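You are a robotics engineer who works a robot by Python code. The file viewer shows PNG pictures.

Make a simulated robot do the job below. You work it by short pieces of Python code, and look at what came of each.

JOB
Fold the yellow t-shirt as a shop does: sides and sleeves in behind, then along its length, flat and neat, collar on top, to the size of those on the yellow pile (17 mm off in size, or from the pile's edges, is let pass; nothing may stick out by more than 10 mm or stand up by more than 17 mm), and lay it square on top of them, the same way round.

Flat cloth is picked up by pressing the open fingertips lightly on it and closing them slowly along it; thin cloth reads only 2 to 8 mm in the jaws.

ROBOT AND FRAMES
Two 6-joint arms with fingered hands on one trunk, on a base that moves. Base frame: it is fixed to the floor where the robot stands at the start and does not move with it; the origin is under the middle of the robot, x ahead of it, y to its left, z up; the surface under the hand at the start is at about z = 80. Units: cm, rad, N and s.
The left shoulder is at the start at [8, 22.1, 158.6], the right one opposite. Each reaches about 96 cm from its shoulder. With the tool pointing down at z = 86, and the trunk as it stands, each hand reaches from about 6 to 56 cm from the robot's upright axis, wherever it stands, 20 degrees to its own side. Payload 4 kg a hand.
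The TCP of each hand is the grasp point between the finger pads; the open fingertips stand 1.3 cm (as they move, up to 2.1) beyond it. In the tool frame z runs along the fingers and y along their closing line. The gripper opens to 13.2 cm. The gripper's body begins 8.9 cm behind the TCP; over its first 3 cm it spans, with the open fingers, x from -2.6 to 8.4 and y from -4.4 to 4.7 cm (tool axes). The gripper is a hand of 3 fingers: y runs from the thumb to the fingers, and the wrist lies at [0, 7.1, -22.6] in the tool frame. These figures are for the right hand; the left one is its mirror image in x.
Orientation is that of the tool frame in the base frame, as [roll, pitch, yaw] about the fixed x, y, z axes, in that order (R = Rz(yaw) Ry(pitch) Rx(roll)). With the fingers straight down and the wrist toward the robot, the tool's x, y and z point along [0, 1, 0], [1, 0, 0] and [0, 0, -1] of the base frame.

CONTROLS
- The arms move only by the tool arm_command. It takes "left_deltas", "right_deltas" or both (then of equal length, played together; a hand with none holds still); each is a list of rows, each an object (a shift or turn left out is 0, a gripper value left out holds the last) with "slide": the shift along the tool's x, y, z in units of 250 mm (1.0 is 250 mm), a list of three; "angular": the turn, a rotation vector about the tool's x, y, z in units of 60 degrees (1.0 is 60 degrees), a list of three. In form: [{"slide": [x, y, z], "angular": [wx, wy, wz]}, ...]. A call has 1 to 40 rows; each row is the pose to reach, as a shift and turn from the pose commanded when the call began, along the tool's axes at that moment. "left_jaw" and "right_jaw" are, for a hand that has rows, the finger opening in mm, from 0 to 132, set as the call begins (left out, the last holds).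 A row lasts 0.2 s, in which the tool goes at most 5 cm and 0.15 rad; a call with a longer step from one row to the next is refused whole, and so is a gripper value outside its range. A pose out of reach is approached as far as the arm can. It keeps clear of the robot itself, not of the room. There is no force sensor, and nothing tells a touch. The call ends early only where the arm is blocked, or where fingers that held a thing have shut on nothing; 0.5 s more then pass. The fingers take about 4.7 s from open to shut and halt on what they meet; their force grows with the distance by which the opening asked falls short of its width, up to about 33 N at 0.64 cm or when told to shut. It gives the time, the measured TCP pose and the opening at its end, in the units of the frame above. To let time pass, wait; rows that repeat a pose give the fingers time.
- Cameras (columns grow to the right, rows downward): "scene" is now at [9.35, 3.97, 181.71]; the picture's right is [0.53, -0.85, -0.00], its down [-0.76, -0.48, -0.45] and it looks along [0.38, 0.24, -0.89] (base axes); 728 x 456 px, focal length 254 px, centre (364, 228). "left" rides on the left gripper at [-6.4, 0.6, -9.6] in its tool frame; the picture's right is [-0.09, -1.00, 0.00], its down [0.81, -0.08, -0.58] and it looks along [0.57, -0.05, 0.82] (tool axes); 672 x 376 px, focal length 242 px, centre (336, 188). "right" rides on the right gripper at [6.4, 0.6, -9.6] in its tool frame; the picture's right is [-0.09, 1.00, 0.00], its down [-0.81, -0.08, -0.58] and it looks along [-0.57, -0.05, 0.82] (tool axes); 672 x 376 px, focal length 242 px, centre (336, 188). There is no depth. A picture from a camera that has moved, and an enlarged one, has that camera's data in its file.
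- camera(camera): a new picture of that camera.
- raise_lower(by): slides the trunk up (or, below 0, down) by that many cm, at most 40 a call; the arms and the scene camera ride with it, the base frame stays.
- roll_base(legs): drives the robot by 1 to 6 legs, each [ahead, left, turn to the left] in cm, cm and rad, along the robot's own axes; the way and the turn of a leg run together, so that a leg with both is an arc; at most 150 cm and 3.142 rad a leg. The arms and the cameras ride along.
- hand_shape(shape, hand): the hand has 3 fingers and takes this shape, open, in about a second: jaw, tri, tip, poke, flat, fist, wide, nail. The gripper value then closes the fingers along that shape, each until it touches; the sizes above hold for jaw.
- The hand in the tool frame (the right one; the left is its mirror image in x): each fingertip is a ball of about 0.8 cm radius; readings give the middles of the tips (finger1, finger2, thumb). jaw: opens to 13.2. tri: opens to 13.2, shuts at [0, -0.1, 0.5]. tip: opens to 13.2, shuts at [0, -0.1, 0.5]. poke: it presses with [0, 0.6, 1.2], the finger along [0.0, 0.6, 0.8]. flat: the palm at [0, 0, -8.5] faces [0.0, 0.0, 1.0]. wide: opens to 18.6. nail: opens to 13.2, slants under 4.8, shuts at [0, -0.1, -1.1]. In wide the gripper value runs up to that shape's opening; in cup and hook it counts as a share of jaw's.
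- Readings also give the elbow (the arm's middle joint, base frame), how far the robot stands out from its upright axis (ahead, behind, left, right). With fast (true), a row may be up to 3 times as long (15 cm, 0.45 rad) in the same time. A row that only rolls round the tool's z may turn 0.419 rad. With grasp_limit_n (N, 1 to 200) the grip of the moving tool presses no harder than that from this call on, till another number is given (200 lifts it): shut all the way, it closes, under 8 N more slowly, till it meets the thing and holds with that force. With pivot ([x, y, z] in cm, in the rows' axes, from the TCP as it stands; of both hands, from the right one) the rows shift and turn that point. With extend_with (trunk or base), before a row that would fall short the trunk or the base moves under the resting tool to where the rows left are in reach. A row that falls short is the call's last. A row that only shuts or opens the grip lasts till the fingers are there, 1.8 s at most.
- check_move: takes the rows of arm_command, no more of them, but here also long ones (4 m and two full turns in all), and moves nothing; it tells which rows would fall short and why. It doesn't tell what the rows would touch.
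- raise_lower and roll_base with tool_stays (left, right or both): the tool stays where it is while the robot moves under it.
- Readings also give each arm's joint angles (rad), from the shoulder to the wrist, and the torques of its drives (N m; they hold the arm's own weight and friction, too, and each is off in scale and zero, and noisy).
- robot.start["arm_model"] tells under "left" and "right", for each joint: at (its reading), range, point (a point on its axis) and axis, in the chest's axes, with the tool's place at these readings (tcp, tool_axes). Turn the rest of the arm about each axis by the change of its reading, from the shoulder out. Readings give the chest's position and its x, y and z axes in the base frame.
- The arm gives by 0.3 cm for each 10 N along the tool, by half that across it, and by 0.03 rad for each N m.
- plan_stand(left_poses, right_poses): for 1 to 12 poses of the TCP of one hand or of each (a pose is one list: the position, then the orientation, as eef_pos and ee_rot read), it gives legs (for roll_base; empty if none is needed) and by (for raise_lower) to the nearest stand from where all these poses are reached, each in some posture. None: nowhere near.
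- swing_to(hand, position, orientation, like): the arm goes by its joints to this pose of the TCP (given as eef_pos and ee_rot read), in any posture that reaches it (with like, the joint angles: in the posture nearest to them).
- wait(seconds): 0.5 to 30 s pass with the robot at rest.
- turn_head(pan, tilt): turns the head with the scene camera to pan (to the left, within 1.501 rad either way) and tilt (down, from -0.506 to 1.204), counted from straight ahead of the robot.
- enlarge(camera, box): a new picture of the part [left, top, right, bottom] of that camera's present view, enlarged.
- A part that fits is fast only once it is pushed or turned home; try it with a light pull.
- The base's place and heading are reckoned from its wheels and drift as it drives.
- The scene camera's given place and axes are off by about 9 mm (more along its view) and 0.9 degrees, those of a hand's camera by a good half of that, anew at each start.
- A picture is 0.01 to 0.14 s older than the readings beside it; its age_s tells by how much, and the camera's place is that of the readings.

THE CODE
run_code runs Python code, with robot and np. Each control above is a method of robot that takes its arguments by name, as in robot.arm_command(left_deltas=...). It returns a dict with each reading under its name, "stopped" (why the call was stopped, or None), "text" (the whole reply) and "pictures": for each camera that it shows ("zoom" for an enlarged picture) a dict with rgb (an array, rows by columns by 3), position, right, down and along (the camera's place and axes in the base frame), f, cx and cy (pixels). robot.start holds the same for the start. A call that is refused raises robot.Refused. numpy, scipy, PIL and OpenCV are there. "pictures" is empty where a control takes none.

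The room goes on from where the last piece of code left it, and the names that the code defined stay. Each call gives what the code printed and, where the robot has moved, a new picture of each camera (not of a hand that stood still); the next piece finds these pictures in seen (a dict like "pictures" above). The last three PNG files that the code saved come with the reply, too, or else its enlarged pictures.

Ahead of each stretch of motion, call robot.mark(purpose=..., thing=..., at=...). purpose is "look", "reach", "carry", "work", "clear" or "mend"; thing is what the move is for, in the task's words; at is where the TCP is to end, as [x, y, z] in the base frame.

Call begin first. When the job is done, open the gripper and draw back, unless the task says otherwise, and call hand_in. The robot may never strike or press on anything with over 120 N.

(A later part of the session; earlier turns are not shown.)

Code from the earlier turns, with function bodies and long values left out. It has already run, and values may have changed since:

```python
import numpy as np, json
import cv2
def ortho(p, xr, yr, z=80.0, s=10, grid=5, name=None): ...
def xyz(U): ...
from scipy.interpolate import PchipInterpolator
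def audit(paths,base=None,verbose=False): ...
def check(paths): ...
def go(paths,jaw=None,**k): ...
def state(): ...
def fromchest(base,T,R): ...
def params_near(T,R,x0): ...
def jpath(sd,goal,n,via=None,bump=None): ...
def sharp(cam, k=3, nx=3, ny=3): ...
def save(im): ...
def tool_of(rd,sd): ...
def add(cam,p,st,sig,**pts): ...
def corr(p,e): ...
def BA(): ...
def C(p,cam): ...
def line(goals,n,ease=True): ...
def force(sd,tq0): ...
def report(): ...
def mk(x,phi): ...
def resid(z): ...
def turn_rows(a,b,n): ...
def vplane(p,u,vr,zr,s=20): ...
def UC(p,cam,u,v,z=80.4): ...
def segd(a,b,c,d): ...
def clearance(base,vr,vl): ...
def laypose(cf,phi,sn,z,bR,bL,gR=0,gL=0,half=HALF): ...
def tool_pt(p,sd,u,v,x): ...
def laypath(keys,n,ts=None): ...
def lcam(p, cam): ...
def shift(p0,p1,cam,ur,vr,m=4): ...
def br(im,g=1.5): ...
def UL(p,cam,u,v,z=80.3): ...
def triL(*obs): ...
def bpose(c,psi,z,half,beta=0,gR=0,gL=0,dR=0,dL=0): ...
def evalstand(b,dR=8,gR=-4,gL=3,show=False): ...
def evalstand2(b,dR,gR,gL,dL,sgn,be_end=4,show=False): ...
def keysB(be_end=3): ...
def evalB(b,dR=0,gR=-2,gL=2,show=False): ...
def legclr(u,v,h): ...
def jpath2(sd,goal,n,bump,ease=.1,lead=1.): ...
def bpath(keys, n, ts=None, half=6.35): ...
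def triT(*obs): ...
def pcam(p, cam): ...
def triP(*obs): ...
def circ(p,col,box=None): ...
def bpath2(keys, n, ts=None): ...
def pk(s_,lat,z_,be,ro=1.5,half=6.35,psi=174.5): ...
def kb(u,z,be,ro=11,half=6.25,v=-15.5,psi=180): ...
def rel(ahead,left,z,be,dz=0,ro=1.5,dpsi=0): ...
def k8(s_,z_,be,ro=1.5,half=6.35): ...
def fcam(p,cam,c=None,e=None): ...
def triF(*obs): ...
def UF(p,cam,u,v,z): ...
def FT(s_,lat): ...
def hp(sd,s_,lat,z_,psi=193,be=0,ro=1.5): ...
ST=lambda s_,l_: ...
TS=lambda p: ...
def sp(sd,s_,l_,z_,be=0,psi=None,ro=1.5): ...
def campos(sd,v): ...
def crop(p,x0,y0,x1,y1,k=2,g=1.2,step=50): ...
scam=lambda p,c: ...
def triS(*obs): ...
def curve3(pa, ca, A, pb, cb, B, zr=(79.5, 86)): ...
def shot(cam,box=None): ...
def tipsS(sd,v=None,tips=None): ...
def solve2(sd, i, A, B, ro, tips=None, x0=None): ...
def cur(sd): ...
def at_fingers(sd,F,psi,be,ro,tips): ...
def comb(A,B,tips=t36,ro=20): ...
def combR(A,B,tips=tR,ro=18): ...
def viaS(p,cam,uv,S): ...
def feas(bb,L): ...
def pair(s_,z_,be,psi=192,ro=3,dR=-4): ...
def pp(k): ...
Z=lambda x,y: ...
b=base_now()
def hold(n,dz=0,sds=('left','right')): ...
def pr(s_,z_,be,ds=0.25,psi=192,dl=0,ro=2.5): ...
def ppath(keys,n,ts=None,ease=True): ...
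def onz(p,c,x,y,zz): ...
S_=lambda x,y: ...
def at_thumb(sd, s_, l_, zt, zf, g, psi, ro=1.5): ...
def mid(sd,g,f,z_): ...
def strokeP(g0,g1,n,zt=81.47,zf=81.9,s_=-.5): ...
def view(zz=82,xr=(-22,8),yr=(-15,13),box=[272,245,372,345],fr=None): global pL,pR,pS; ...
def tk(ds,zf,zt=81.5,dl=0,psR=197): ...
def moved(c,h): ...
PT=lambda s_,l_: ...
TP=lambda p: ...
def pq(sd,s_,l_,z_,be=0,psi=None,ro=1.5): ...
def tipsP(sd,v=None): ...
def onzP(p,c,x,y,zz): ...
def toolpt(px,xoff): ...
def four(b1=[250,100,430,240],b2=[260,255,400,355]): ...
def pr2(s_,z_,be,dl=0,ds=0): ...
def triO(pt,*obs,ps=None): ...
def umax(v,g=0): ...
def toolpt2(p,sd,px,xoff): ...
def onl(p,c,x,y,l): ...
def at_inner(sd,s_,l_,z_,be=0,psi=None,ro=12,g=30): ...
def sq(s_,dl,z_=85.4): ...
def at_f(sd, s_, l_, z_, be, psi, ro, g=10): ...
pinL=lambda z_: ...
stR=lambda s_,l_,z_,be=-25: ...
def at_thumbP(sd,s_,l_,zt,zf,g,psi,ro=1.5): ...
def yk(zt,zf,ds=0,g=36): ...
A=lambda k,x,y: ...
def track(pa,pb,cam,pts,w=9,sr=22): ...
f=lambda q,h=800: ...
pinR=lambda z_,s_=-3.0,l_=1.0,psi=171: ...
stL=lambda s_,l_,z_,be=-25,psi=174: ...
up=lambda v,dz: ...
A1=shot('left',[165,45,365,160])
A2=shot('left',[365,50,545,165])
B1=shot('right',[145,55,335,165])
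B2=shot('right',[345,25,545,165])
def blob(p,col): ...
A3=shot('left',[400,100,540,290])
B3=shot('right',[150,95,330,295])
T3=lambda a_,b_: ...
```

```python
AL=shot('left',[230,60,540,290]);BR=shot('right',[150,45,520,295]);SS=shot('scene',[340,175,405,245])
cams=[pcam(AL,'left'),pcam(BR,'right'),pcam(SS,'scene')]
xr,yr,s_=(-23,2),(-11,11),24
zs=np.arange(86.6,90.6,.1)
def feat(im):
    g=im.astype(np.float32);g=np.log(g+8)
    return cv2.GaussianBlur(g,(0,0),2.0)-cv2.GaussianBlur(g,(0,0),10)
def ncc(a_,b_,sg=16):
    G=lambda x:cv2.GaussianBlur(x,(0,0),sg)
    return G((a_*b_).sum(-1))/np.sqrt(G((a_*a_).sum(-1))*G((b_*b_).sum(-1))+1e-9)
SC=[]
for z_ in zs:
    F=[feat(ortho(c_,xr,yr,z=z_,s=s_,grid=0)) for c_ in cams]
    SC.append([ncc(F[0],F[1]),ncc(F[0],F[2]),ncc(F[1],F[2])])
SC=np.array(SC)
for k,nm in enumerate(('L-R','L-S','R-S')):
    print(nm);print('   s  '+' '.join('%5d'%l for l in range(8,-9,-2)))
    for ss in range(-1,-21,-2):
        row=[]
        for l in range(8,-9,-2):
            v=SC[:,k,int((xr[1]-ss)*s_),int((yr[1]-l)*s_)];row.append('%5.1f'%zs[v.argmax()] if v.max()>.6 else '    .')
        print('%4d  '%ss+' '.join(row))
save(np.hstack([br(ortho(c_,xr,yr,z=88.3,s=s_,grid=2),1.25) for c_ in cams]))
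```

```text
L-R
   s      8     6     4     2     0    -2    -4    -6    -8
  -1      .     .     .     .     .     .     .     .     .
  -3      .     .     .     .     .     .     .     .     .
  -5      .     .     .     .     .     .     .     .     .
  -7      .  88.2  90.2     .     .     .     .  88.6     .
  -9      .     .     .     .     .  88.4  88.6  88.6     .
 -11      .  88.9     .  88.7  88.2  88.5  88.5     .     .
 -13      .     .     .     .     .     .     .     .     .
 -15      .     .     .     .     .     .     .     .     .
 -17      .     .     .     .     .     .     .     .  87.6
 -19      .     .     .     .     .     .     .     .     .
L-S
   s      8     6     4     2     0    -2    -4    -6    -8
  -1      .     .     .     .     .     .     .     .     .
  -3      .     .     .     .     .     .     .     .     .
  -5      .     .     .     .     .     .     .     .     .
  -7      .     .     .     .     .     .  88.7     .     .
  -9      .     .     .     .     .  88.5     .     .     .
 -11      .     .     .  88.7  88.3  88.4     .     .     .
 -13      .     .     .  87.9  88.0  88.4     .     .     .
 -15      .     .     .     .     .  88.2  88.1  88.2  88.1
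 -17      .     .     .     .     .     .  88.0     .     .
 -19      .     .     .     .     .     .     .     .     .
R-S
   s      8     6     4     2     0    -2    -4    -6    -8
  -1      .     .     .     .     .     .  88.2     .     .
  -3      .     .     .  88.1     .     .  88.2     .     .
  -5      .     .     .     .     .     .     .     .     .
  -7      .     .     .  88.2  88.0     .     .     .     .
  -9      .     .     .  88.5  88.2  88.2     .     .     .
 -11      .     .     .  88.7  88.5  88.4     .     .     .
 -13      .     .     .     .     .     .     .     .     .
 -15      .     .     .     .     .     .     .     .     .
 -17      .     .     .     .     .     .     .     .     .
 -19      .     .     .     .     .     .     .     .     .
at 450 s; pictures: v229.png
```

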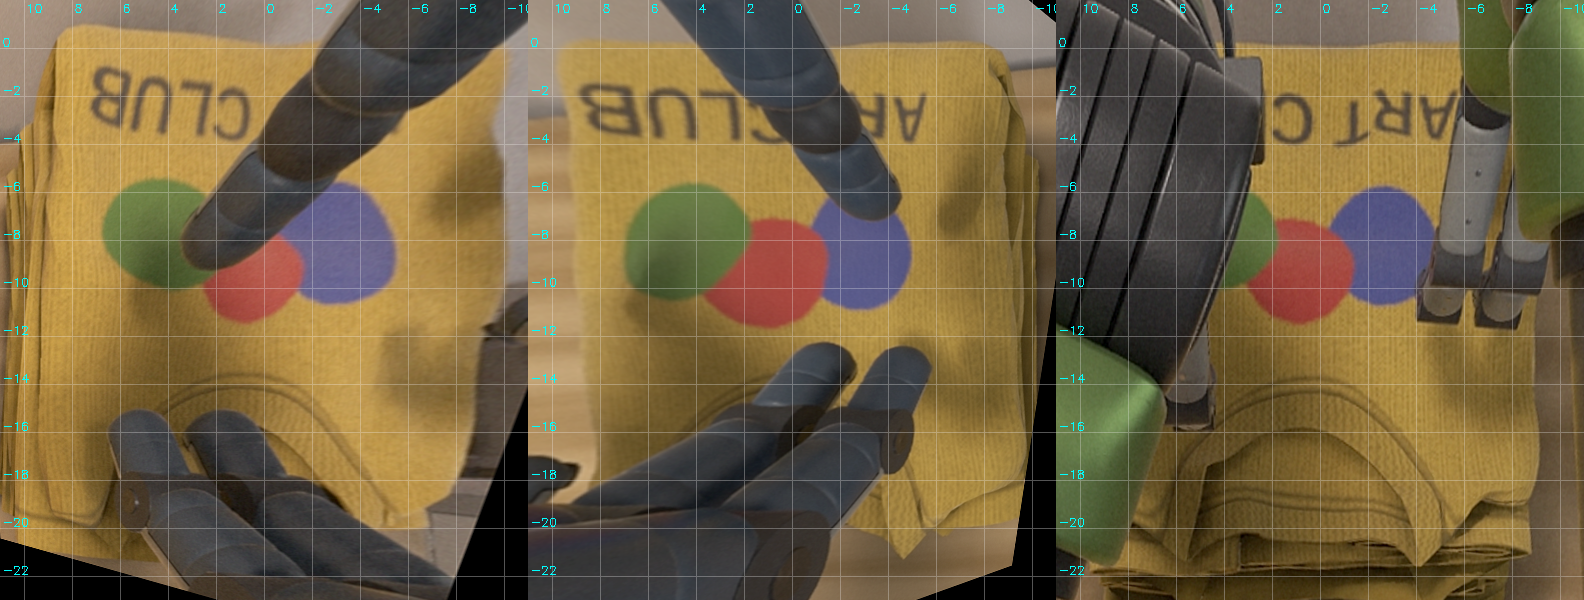

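```python
pinR=lambda z_,s_=-3.2,l_=0.3: at_f('right',s_,l_,z_,-5,171,4,0)
stL=lambda s_,l_,z_,be=-25: at_f('left',s_,l_,z_,be,174,7,36)
k1=(stL(-13.2,5.9,90.8,-22),pinR(91.0,-6.0,-1.2))
k2=(stL(-11.8,5.7,90.0),pinR(89.3,-3.3,0.2))
k3=(stL(-12.0,5.7,88.45),pinR(87.65))
P=ppath([k1,k2,k3],11,ts=[0,.4,.7,1]);audit(P);r=check(P);assert 'every row' in r['text']
print(feas(b,list(zip(P['left'],P['right']))));print([round(umax(v,0),1) for v in P['right']])
```

```text
left n 11 step 0.89 cm 0.035 rad min marg 0.31 at 0 over 0.0 dq 0.05 end [-0.43  0.25  1.67 -0.4  -0.85 -2.6 ]
right n 11 step 2.02 cm 0.011 rad min marg 0.12 at 0 over 0.0 dq 0.10 end [-0.27  0.6   1.2  -0.2  -1.04 -2.77]
every row is in reach
left fingertips at the last pose, as now bent (base frame): [[83.4, 9.2, 88.0], [83.6, 6.9, 88.4], [88.2, 8.7, 90.6]]
right fingertips at the last pose, as now bent (base frame): [[91.3, 2.7, 87.3], [91.1, 5.1, 87.5], [96.5, 4.4, 88.0]]
['14|R0.12,0.0|L0.31,0.0', '14|R0.13,0.0|L0.32,0.0', '13|R0.15,0.0|L0.33,0.0', '12|R0.17,0.0|L0.34,0.0', '12|R0.19,0.0|L0.35,0.0', '12|R0.21,0.0|L0.37,0.0', '11|R0.22,0.0|L0.38,0.0', '11|R0.23,0.0|L0.39,0.0', '11|R0.23,0.0|L0.39,0.0', '11|R0.23,0.0|L0.40,0.0', '11|R0.23,0.0|L0.40,0.0']
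[np.float64(88.4), np.float64(89.3), np.float64(90.4), np.float64(91.9), np.float64(93.5), np.float64(95.2), np.float64(96.0), np.float64(96.1), np.float64(96.1), np.float64(96.1), np.float64(96.1)]
at 450 s; pictures: scene
```

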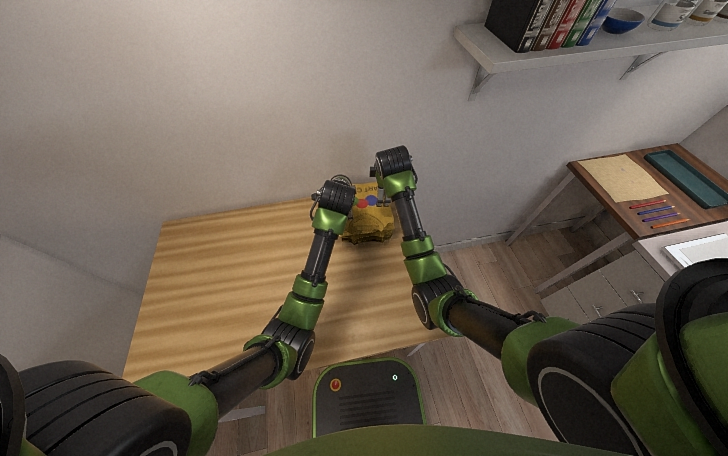

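```python
pinR=lambda z_,s_=-2.8,l_=-0.7: at_f('right',s_,l_,z_,-5,171,4,0)
k1=(stL(-13.8,6.0,90.8,-22),pinR(91.0,-5.8,-2.0))
k2=(stL(-12.4,5.8,90.0),pinR(89.3,-2.9,-0.8))
k3=(stL(-12.6,5.8,88.4),pinR(87.65))
P=ppath([k1,k2,k3],11,ts=[0,.4,.7,1]);audit(P);r=check(P);assert 'every row' in r['text']
F=feas(b,list(zip(P['left'],P['right'])));print(F,max(umax(v,0) for v in P['right']))
assert min(int(f.split('|')[0]) for f in F)>=12
robot.mark(purpose='reach',thing='yellow t-shirt',at=[float(x) for x in xyz(k3[1][:3])])
r=go(P,jaw={'left':36,'right':0});print(r['stopped'],tipsP('left'),tipsP('right'));report()
pL3,pR3=shot('left'),shot('right')
save(np.vstack([crop(q,0,0,672,376,k=2,g=1.35) for q in (pL3,pR3)]))
```

```text
left n 11 step 0.88 cm 0.035 rad min marg 0.31 at 0 over 0.0 dq 0.05 end [-0.43  0.23  1.69 -0.41 -0.85 -2.6 ]
right n 11 step 2.08 cm 0.011 rad min marg 0.12 at 0 over 0.0 dq 0.11 end [-0.25  0.61  1.19 -0.19 -1.03 -2.79]
every row is in reach
left fingertips at the last pose, as now bent (base frame): [[82.8, 9.3, 88.0], [83.0, 6.9, 88.3], [87.6, 8.7, 90.5]]
right fingertips at the last pose, as now bent (base frame): [[91.9, 1.8, 87.3], [91.6, 4.2, 87.5], [97.0, 3.5, 88.0]]
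['14|R0.12,0.0|L0.31,0.0', '14|R0.13,0.0|L0.32,0.0', '14|R0.14,0.0|L0.33,0.0', '13|R0.16,0.0|L0.34,0.0', '13|R0.18,0.0|L0.35,0.0', '13|R0.19,0.0|L0.37,0.0', '13|R0.20,0.0|L0.38,0.0', '13|R0.21,0.0|L0.39,0.0', '13|R0.21,0.0|L0.39,0.0', '13|R0.21,0.0|L0.40,0.0', '13|R0.21,0.0|L0.40,0.0'] 96.4257876547258
None [[-12.47   7.05  88.16]
 [-12.67   4.64  88.32]
 [ -7.84   5.79  90.52]] [[-2.46 -1.93 87.64]
 [-2.19  0.48 87.74]
 [-1.66 -0.8  87.92]]
right cmd z 87.69 z 87.63 F -0.9 gap 0.0 [[1.22, 0.39, 0.41], [-1.2, 0.26, 0.5], [0.04, -0.36, 0.28]] [-0.23, 25.11, -0.2, 4.48, -0.01, 0.33, 0.08]
left cmd z 89.49 z 89.30 F 1.2 gap 3.51 [[-1.26, 2.52, 0.46], [1.16, 2.62, 0.53], [-0.02, -2.68, 0.41]] [0.4, 11.95, -0.18, 6.58, -0.27, 1.01, 0.48]
at 453 s; pictures: scene, right, left, v230.png
```

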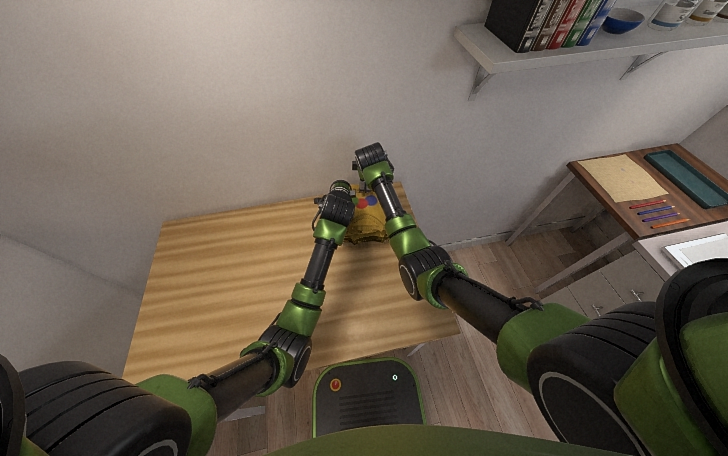

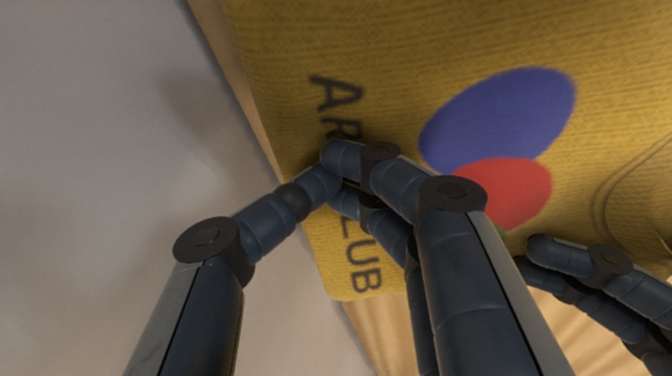

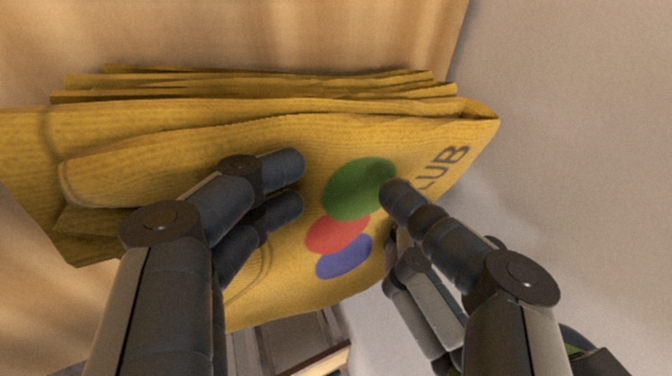

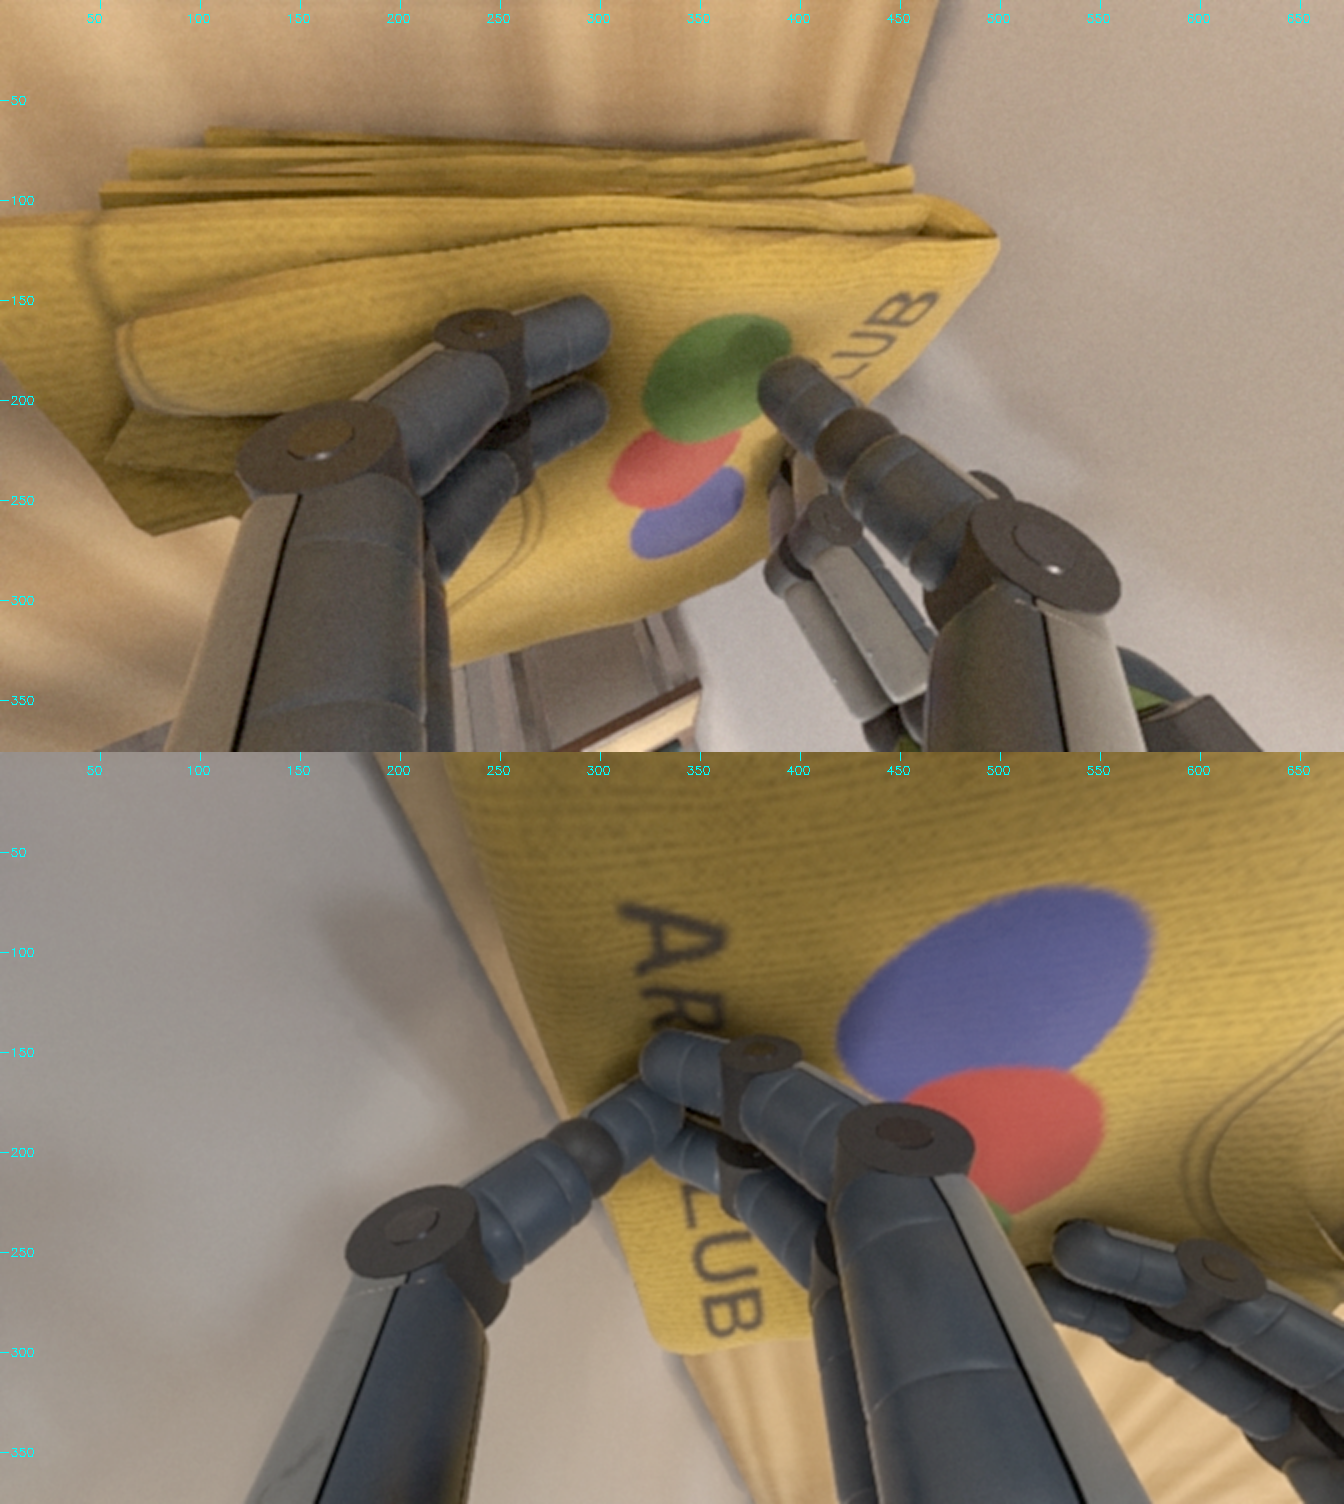

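```python
pr_=pinR(87.5)
keys=[(stL(-13.0,5.85,88.4),pr_),(stL(-16.0,6.5,88.35),pr_),(stL(-19.0,7.3,88.3),pr_),(stL(-20.3,7.6,89.3),pr_),(stL(-21.2,7.8,91.0),pr_)]
P=ppath(keys,15,ts=[0,.14,.42,.7,.86,1],ease=False);audit(P);r=check(P);assert 'every row' in r['text']
robot.mark(purpose='work',thing='yellow t-shirt',at=[float(x) for x in xyz(keys[-1][0][:3])])
r=go(P);print(r['stopped'],tipsP('left'),tipsP('right'));report()
pL4,pR4=shot('left'),shot('right')
A1=shot('left',[250,50,450,165]);A2=shot('left',[400,60,580,175]);B1=shot('right',[480,170,672,290]);B2=shot('right',[270,190,450,310])
save(np.vstack([np.hstack([crop(q,0,0,672,376,k=1.3,g=1.4) for q in pr]) for pr in ((A1,A2),(B2,B1))]))
```

```text
left n 15 step 1.01 cm 0.000 rad min marg 0.39 at 14 over 0.0 dq 0.03 end [-0.48  0.04  2.02 -0.42 -0.99 -2.61]
right n 15 step 0.10 cm 0.000 rad min marg 0.21 at 0 over 0.0 dq 0.00 end [-0.25  0.61  1.18 -0.19 -1.03 -2.79]
every row is in reach
left fingertips at the last pose, as now bent (base frame): [[74.1, 9.9, 90.7], [74.2, 7.6, 90.9], [78.8, 9.4, 93.1]]
right fingertips at the last pose, as now bent (base frame): [[94.0, 2.0, 87.5], [93.9, 4.4, 87.6], [94.7, 3.2, 87.7]]
None [[-21.13   8.93  90.64]
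 [-21.34   6.56  90.88]
 [-16.51   7.7   93.08]] [[-2.46 -1.92 87.55]
 [-2.17  0.52 87.68]
 [-1.66 -0.79 87.83]]
right cmd z 87.54 z 87.54 F -0.1 gap 0.0 [[1.22, 0.39, 0.41], [-1.23, 0.24, 0.47], [0.04, -0.36, 0.28]] [-0.41, 24.4, -0.13, 4.14, 0.01, 0.27, 0.13]
left cmd z 92.09 z 91.86 F 1.2 gap 3.56 [[-1.23, 2.55, 0.54], [1.16, 2.62, 0.53], [-0.02, -2.68, 0.41]] [-0.03, 9.5, -0.33, 6.98, -0.42, 1.05, 0.44]
at 457 s; pictures: scene, left, v231.png
```

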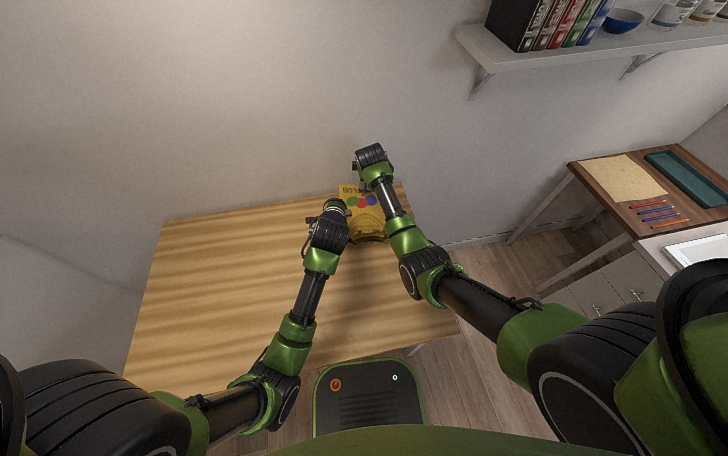

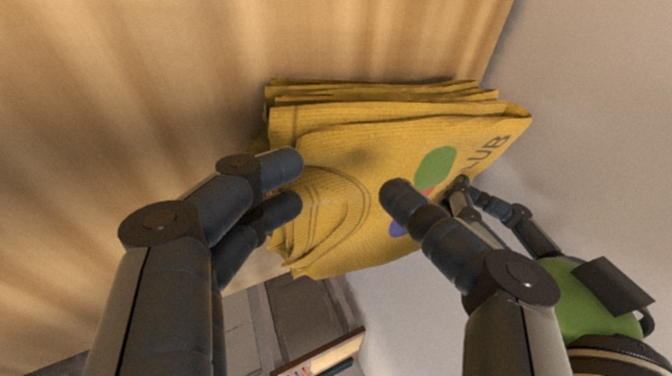

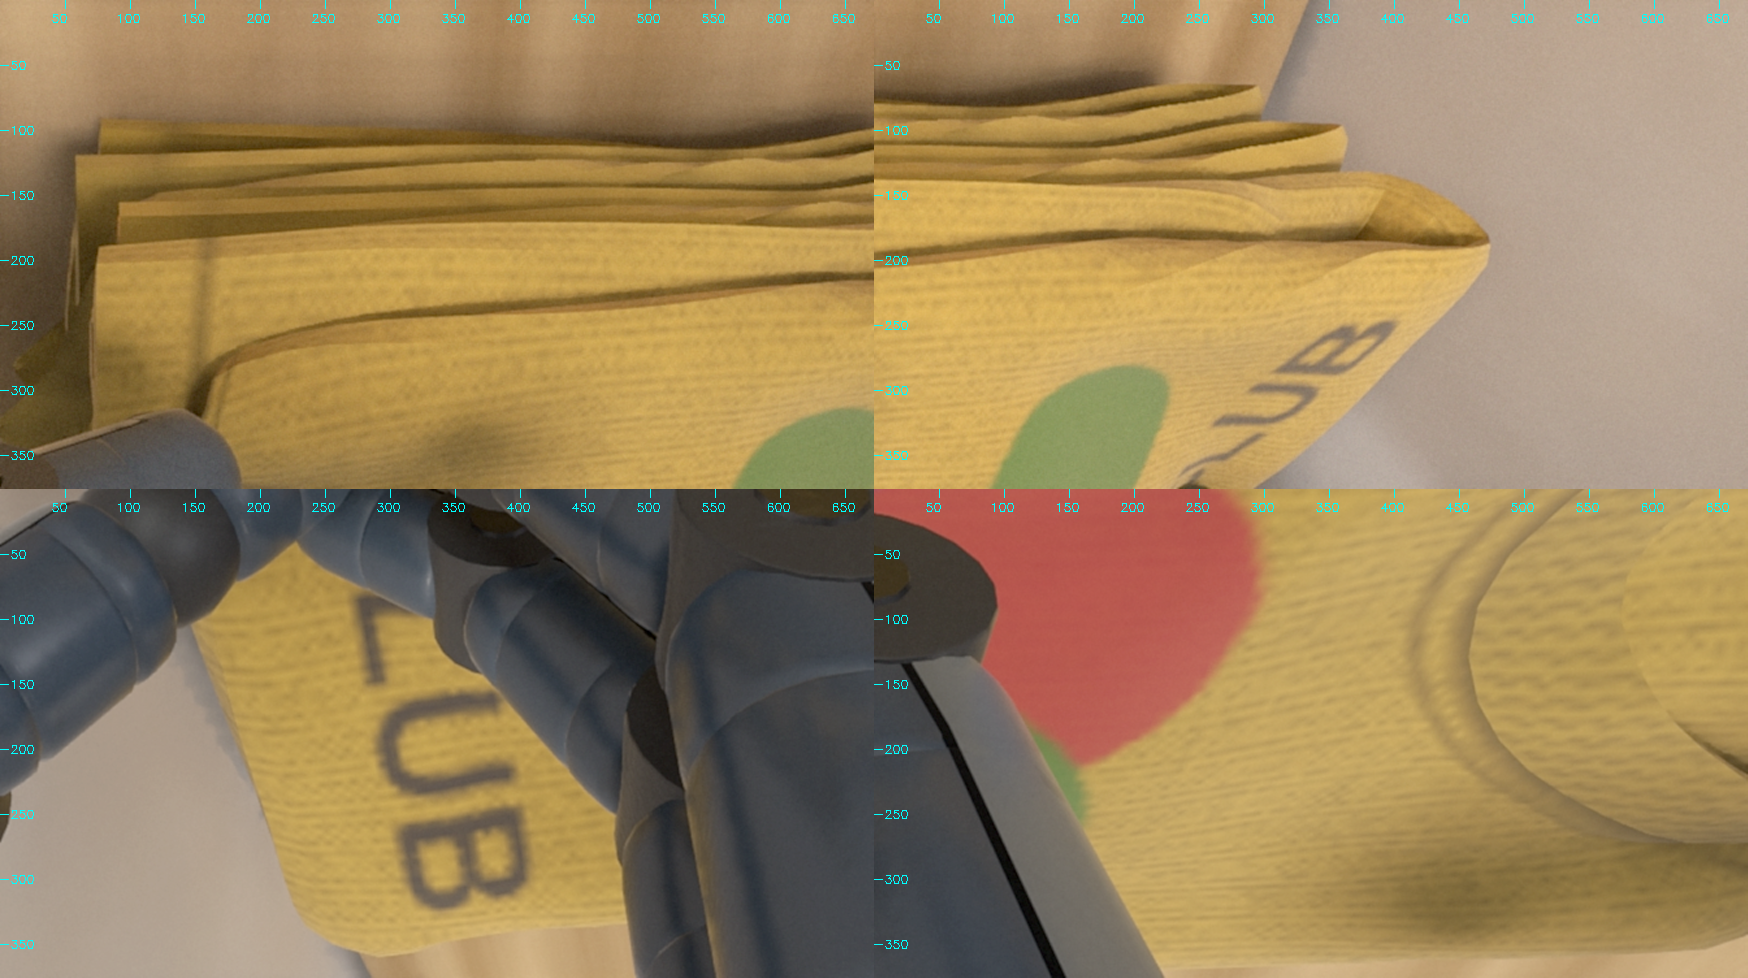

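```python
for n,q,x,y,z in [('hem corner',A1,76,190,86.8),('shoulder corner',A1,172,280,87.5),('top side',A1,300,247,87.5),('top side',A1,500,230,87.7),('top side',A1,660,217,87.9),('lower side',A1,300,177,86.8),('lower side',A1,500,171,86.8),('lower side',A1,660,176,86.8),('pile top hem corner',A1,92,156,85.0),('pile2 corner',A1,58,119,82.8),('pile1 corner',A1,78,93,80.5),('fold lower',A2,390,133,86.8),('fold tip',A2,474,188,88.3),('pile far',A2,360,97,84.0),('pile far',A2,293,66,81.9)]:
    print(n,onzP(q,'left',x,y,z))
T3=lambda a_,b_: (lambda o:(o[0].round(2),o[1]))(triP((A2,'left',*a_),(B2,'right',*b_)))
print('B',T3((345,280),(402,262)),T3((372,285),(310,258)),'corner',T3((473,195),(262,350)))
view(zz=87.8,xr=(-28,6),yr=(-14,14),box=[325,165,415,255],fr=pcam)
```

```text
hem corner [-20.88   9.99  86.8 ]
shoulder corner [-19.46   8.5   87.5 ]
top side [-16.98   8.84  87.5 ]
top side [-12.52   8.77  87.7 ]
top side [-8.23  8.7  87.9 ]
lower side [-16.78   9.87  86.8 ]
lower side [-12.16   9.61  86.8 ]
lower side [-7.4   9.11 86.8 ]
pile top hem corner [-20.2    9.79  85.  ]
pile2 corner [-20.37   9.68  82.8 ]
pile1 corner [-19.47   9.39  80.5 ]
fold lower [-0.47  8.82 86.8 ]
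fold tip [ 2.06  7.69 88.3 ]
pile far [ 2.02  8.59 84.  ]
pile far [ 1.3   8.83 81.9 ]
B (array([-3.8 ,  6.17, 89.12]), 0.44) (array([-2.13,  5.76, 89.11]), 0.28) corner (array([-0.87,  8.42, 89.52]), 0.15)
at 457 s; pictures: v232.png
```

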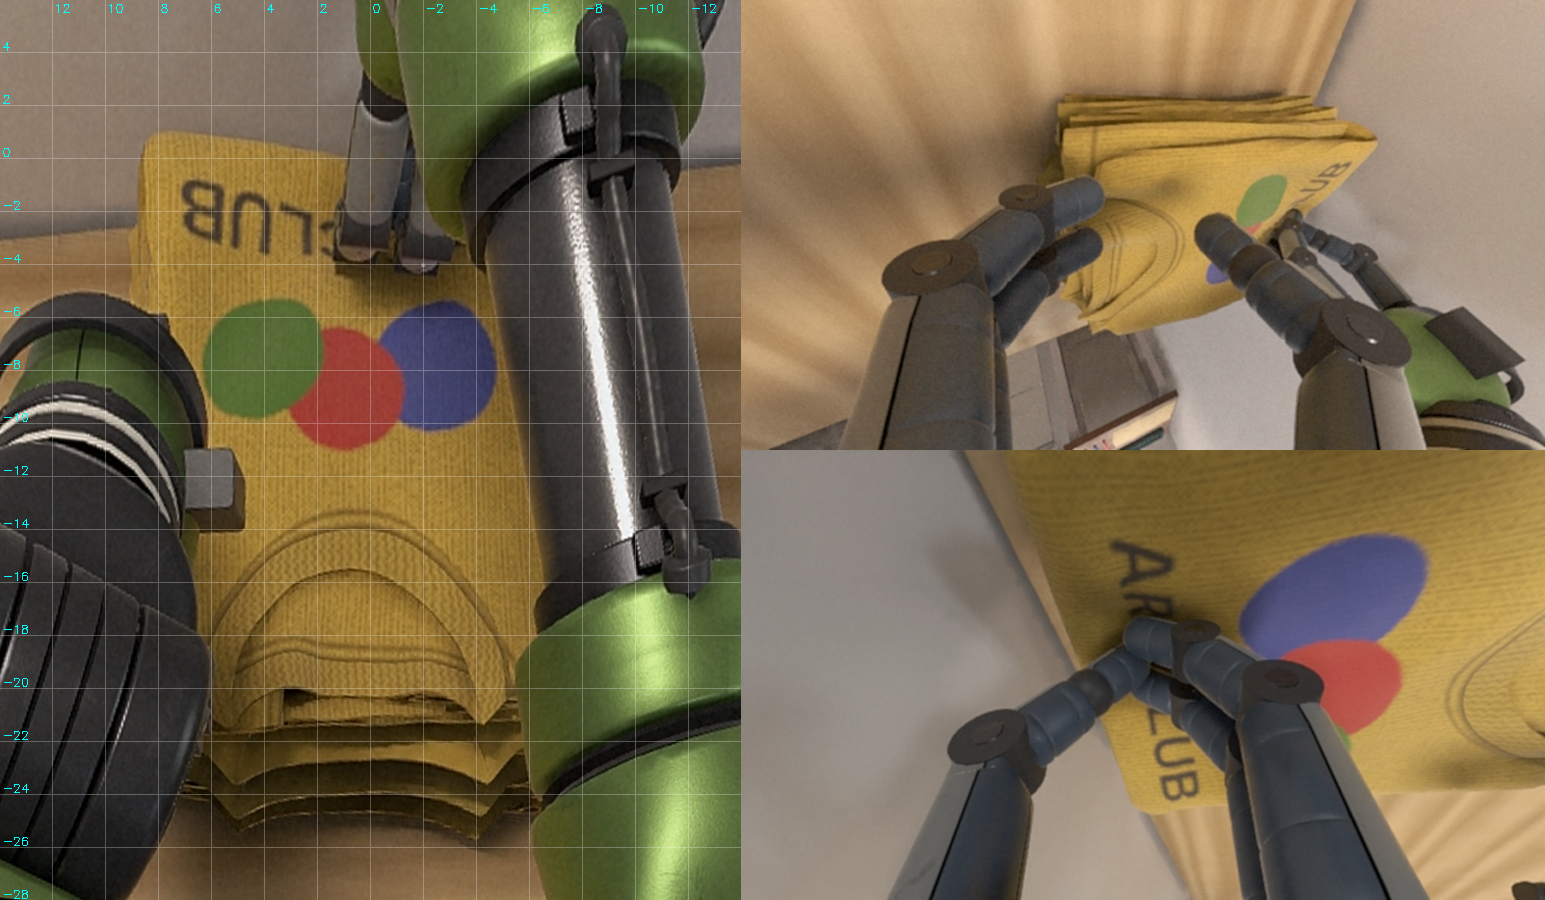

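```python
patR=lambda z_,s_=-2.0,l_=6.4,be=-14,psi=171,ro=0: at_f('right',s_,l_,z_,be,psi,ro,0)
for ro in (0,3,-3):
  v=patR(87.6,ro=ro);print(ro,umax(v,0),feas(b,[(cur('left'),v),(cur('left'),patR(91,ro=ro)),(stL(-14,6,88.4),v)]),tipsP('right',v))
```

```text
0 96.94477977131318 ['8|R0.44,0.0|L0.39,0.0', '9|R0.39,0.0|L0.39,0.0', '6|R0.44,0.0|L0.41,0.0'] [[-1.7   5.16 87.81]
 [-1.39  7.6  87.78]
 [-0.94  6.29 88.11]]
3 96.88377274708405 ['9|R0.42,0.0|L0.39,0.0', '10|R0.38,0.0|L0.39,0.0', '7|R0.42,0.0|L0.41,0.0'] [[-1.69  5.15 87.74]
 [-1.41  7.59 87.85]
 [-0.94  6.28 88.11]]
-3 97.00908394151521 ['7|R0.46,0.0|L0.39,0.0', '9|R0.41,0.0|L0.39,0.0', '5|R0.46,0.0|L0.41,0.0'] [[-1.72  5.17 87.87]
 [-1.38  7.6  87.72]
 [-0.94  6.31 88.12]]
at 457 s; pictures: none, as the robot has not moved
```

```python
cl,cr=cur('left'),cur('right')
# first the shut right tips come straight off the cloth, the left hand is already leaving
k1=(at_f('left',-22.0,9.5,92.5,-22,174.5,6,36),up(cr,1.5))
k2=(at_f('left',-23.0,12.5,94.5,-17,175.5,5,36),pinR(92.5,-4.5,-2.0))
kE=(pq('left',-24,19,100,-6,178,2),pq('right',-22,-18,100,-4,163,2))
Pa=ppath([k1,k2,kE],16,ts=[0,.2,.42,1]);audit(Pa)
F=feas(b,list(zip(Pa['left'],Pa['right'])));print(F,max(umax(v,60) for v in Pa['right'][3:]))
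r=check(Pa)
```

```text
left n 16 step 1.62 cm 0.041 rad min marg 0.09 at 15 over 0.0 dq 0.07 end [-0.25  0.18  2.27 -0.2  -1.66 -2.91]
right n 16 step 3.89 cm 0.024 rad min marg -0.01 at 15 over 0.0 dq 0.13 end [ 0.02  0.24  2.2  -0.09 -1.67 -3.01]
['15|R0.21,0.0|L0.38,0.0', '15|R0.21,0.0|L0.38,0.0', '16|R0.21,0.0|L0.36,0.0', '16|R0.21,0.0|L0.34,0.0', '16|R0.20,0.0|L0.32,0.0', '18|R0.19,0.0|L0.28,0.0', '19|R0.17,0.0|L0.25,0.0', '21|R0.15,0.0|L0.21,0.0', '23|R0.13,0.0|L0.19,0.0', '26|R0.11,0.0|L0.16,0.0', '28|R0.08,0.0|L0.14,0.0', '30|R0.06,0.0|L0.13,0.0', '32|R0.04,0.0|L0.11,0.0', '34|R0.02,0.0|L0.10,0.0', '35|R0.01,0.0|L0.10,0.0', '36|R-0.01,0.0|L0.09,0.0'] 98.39364705682034
every row is in reach
left fingertips at the last pose, as now bent (base frame): [[66.9, 20.0, 99.5], [67.4, 17.6, 99.7], [72.2, 19.9, 100.3]]
right fingertips at the last pose, as now bent (base frame): [[76.6, -18.0, 99.9], [76.9, -15.6, 99.9], [77.5, -16.9, 100.1]]
at 457 s; pictures: scene
```

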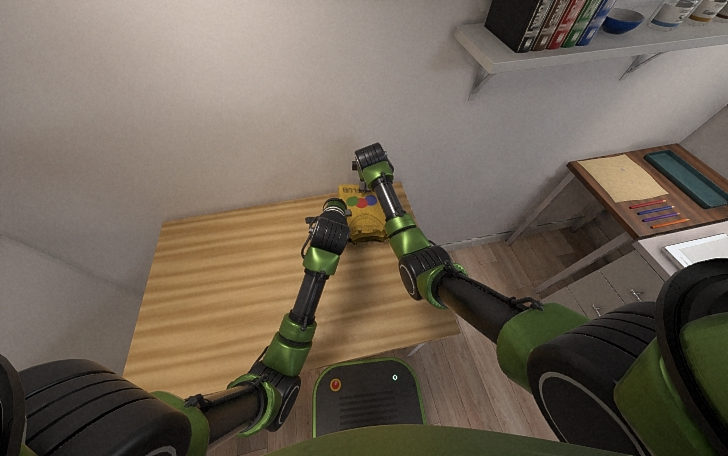

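```python
for ps in (150,156,163,170,178):
    print(ps,feas(b,[(pq('left',-24,19,100,-6,ps,2),pq('right',-22,-18,100,-4,ps,2))]))
```

```text
150 ['37|R0.17,0.0|L0.02,0.0']
156 ['37|R0.09,0.0|L-0.06,0.0']
163 ['38|R-0.01,0.0|L-0.12,0.0']
170 ['38|R-0.11,0.0|L-0.02,0.0']
178 ['38|R-0.06,0.0|L0.09,0.0']
at 457 s; pictures: none, as the robot has not moved
```

```python
k1=(at_f('left',-21.6,8.6,91.8,-24,174.3,6.5,36),up(cr,1.3))
k2=(at_f('left',-22.8,11.5,94.0,-19,176,5,36),at_f('right',-5.5,-2.3,92.8,-5,167,4,0))
kE=(pq('left',-24,19,100,-6,183,2),pq('right',-22,-18,100,-4,151,2))
t=np.linspace(0,1,15)[1:];t=t+0.7*np.sin(np.pi*t)*t**2/np.pi*1.35;t=np.minimum(t,1)
Pa={sd:PchipInterpolator([0,.08,.3,1],np.array([c_,k1[i],k2[i],kE[i]]),axis=0)(t) for i,(sd,c_) in enumerate((('left',cl),('right',cr)))}
audit(Pa);F=feas(b,list(zip(Pa['left'],Pa['right'])));print(F)
um=[umax(v,min(70,6*(i+1))) for i,v in enumerate(Pa['right'])];print(np.round(um,1))
r=check(Pa);assert 'every row' in r['text'] and max(um)<97.6
robot.mark(purpose='clear',thing='yellow t-shirt',at=[float(x) for x in xyz(kE[1][:3])])
r=go(Pa,jaw=70);print(r['stopped'],tipsP('left'),tipsP('right'))
view(zz=87.8,xr=(-28,6),yr=(-14,14),box=[330,172,408,250],fr=pcam)
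```

```text
left n 14 step 1.37 cm 0.038 rad min marg 0.16 at 13 over 0.0 dq 0.07 end [-0.27  0.19  2.26 -0.28 -1.68 -2.84]
right n 14 step 3.26 cm 0.037 rad min marg 0.16 at 13 over 0.0 dq 0.10 end [-0.03  0.24  2.19 -0.27 -1.7  -2.84]
['16|R0.21,0.0|L0.37,0.0', '16|R0.21,0.0|L0.34,0.0', '18|R0.22,0.0|L0.31,0.0', '19|R0.24,0.0|L0.28,0.0', '20|R0.25,0.0|L0.26,0.0', '21|R0.25,0.0|L0.24,0.0', '23|R0.25,0.0|L0.22,0.0', '25|R0.24,0.0|L0.20,0.0', '27|R0.22,0.0|L0.19,0.0', '29|R0.21,0.0|L0.18,0.0', '31|R0.19,0.0|L0.17,0.0', '32|R0.17,0.0|L0.17,0.0', '33|R0.16,0.0|L0.16,0.0', '34|R0.16,0.0|L0.16,0.0']
[96.6 96.4 95.5 94.3 92.9 91.2 89.3 87.  84.7 82.4 80.3 78.6 77.4 76.9]
every row is in reach
left fingertips at the last pose, as now bent (base frame): [[66.8, 19.7, 99.5], [67.5, 17.4, 99.7], [72.2, 20.1, 100.3]]
right fingertips at the last pose, as now bent (base frame): [[76.4, -17.9, 99.9], [77.2, -15.6, 99.9], [77.4, -17.0, 100.1]]
None [[-28.37  19.48  99.28]
 [-28.06  17.07  99.55]
 [-19.69  19.62 100.49]] [[-26.41 -17.35  99.4 ]
 [-25.45 -15.16  99.62]
 [-18.04 -19.72 100.29]]
at 460 s; pictures: scene, right, left, v233.png
```

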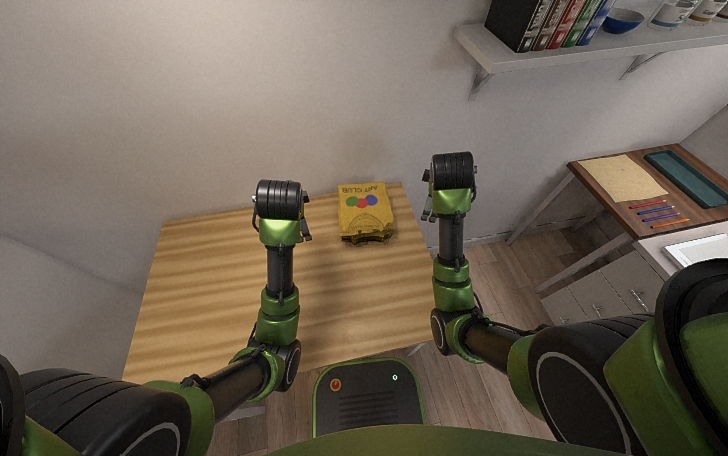

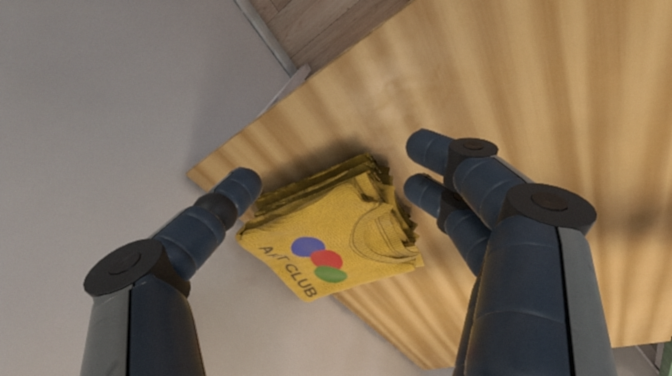

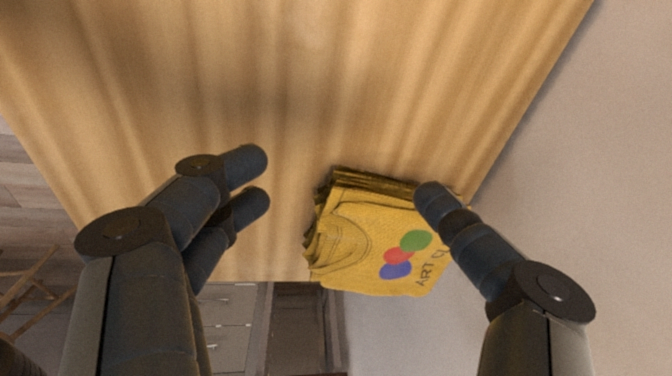

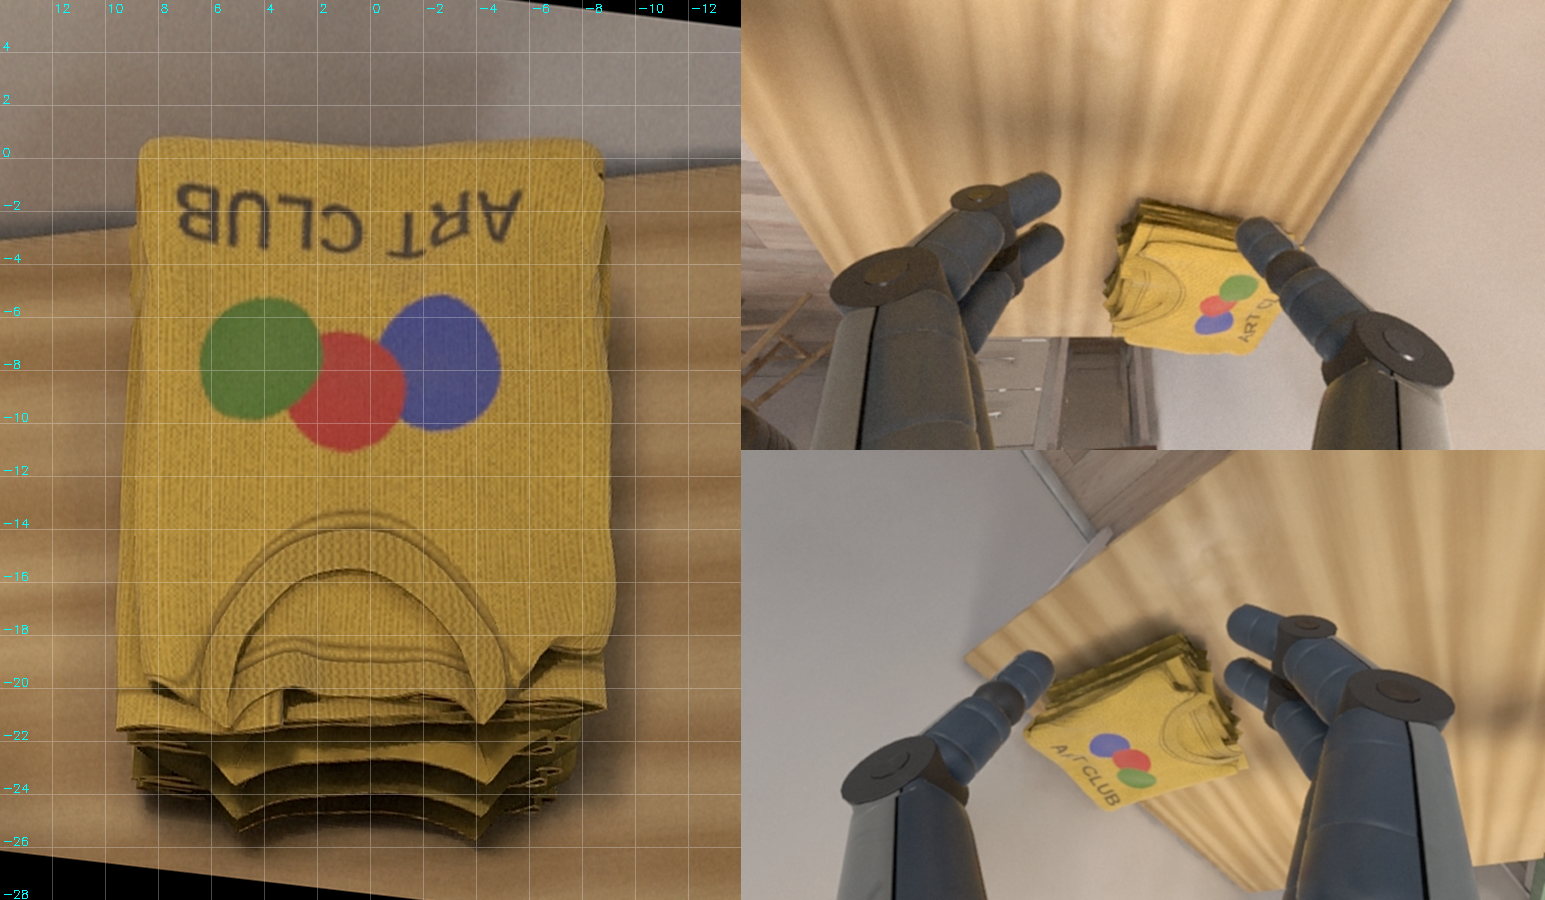

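```python
AL=shot('left',[285,155,475,305]);BR=shot('right',[225,145,435,310]);SS=shot('scene',[330,176,406,250])
save(np.vstack([crop(AL,80,0,600,376,k=2.3,g=1.35),crop(BR,80,0,600,376,k=2.3,g=1.35)]))
cams=[pcam(AL,'left'),pcam(BR,'right'),pcam(SS,'scene')]
SC=[]
for z_ in zs:
    F=[feat(ortho(c_,xr,yr,z=z_,s=s_,grid=0)) for c_ in cams]
    SC.append([ncc(F[0],F[1],18),ncc(F[0],F[2],18),ncc(F[1],F[2],18)])
SC=np.array(SC)
for k,nm in enumerate(('L-R','L-S','R-S')):
    print(nm);print('   s  '+' '.join('%5d'%l for l in range(8,-9,-2)))
    for ss in range(-1,-22,-2):
        row=[]
        for l in range(8,-9,-2):
            v=SC[:,k,int((xr[1]-ss)*s_),int((yr[1]-l)*s_)];row.append('%5.1f'%zs[v.argmax()] if v.max()>.62 else '    .')
        print('%4d  '%ss+' '.join(row))
```

```text
L-R
   s      8     6     4     2     0    -2    -4    -6    -8
  -1      .     .     .     .     .     .     .     .     .
  -3      .     .     .     .     .     .     .     .     .
  -5      .     .     .     .     .     .     .     .     .
  -7      .     .     .     .     .     .  88.6  88.6     .
  -9      .     .     .  88.5  88.2  88.3  88.5  88.5     .
 -11      .     .     .  88.7     .     .     .     .     .
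 -13      .     .     .     .     .     .     .     .     .
 -15      .     .     .     .     .     .     .     .     .
 -17      .     .     .     .     .     .     .     .     .
 -19      .     .     .     .     .     .     .     .     .
 -21      .     .     .     .     .     .     .     .     .
L-S
   s      8     6     4     2     0    -2    -4    -6    -8
  -1      .     .     .     .     .     .  89.8  89.7     .
  -3      .     .     .     .     .     .     .     .     .
  -5      .     .     .     .     .  87.8     .     .     .
  -7      .     .     .  88.4     .  88.1  88.7  88.7     .
  -9      .  88.6     .  88.5  88.3  88.4  88.6  88.6     .
 -11      .     .     .  88.8     .     .  88.2     .     .
 -13      .     .     .     .     .     .     .     .     .
 -15      .     .  87.8     .     .     .  88.2     .     .
 -17      .  87.9     .     .  88.0  87.8  88.1     .     .
 -19      .     .     .     .     .     .     .     .     .
 -21      .  86.9     .     .     .     .     .     .     .
R-S
   s      8     6     4     2     0    -2    -4    -6    -8
  -1   89.1  88.9  88.5  88.1  87.7     .  88.4  88.5     .
  -3      .     .  88.3  88.0  87.6     .  88.5  88.5  88.0
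  -5      .     .  88.2     .     .     .  88.5     .  87.9
  -7      .  88.3  88.2  88.3  88.0  88.1  88.4  88.4  88.0
  -9      .  88.5  88.5  88.4  88.1  88.2  88.4  88.4     .
 -11      .  88.5  88.6  88.6  88.1  88.3  88.2     .     .
 -13      .     .     .     .     .     .     .     .     .
 -15      .  87.8  87.8     .     .  88.1  88.0     .     .
 -17      .  87.9  87.8     .     .     .  87.9  87.9     .
 -19      .  87.9  87.9     .  87.5     .     .     .     .
 -21      .     .     .     .     .     .     .     .     .
at 460 s; pictures: v234.png
```

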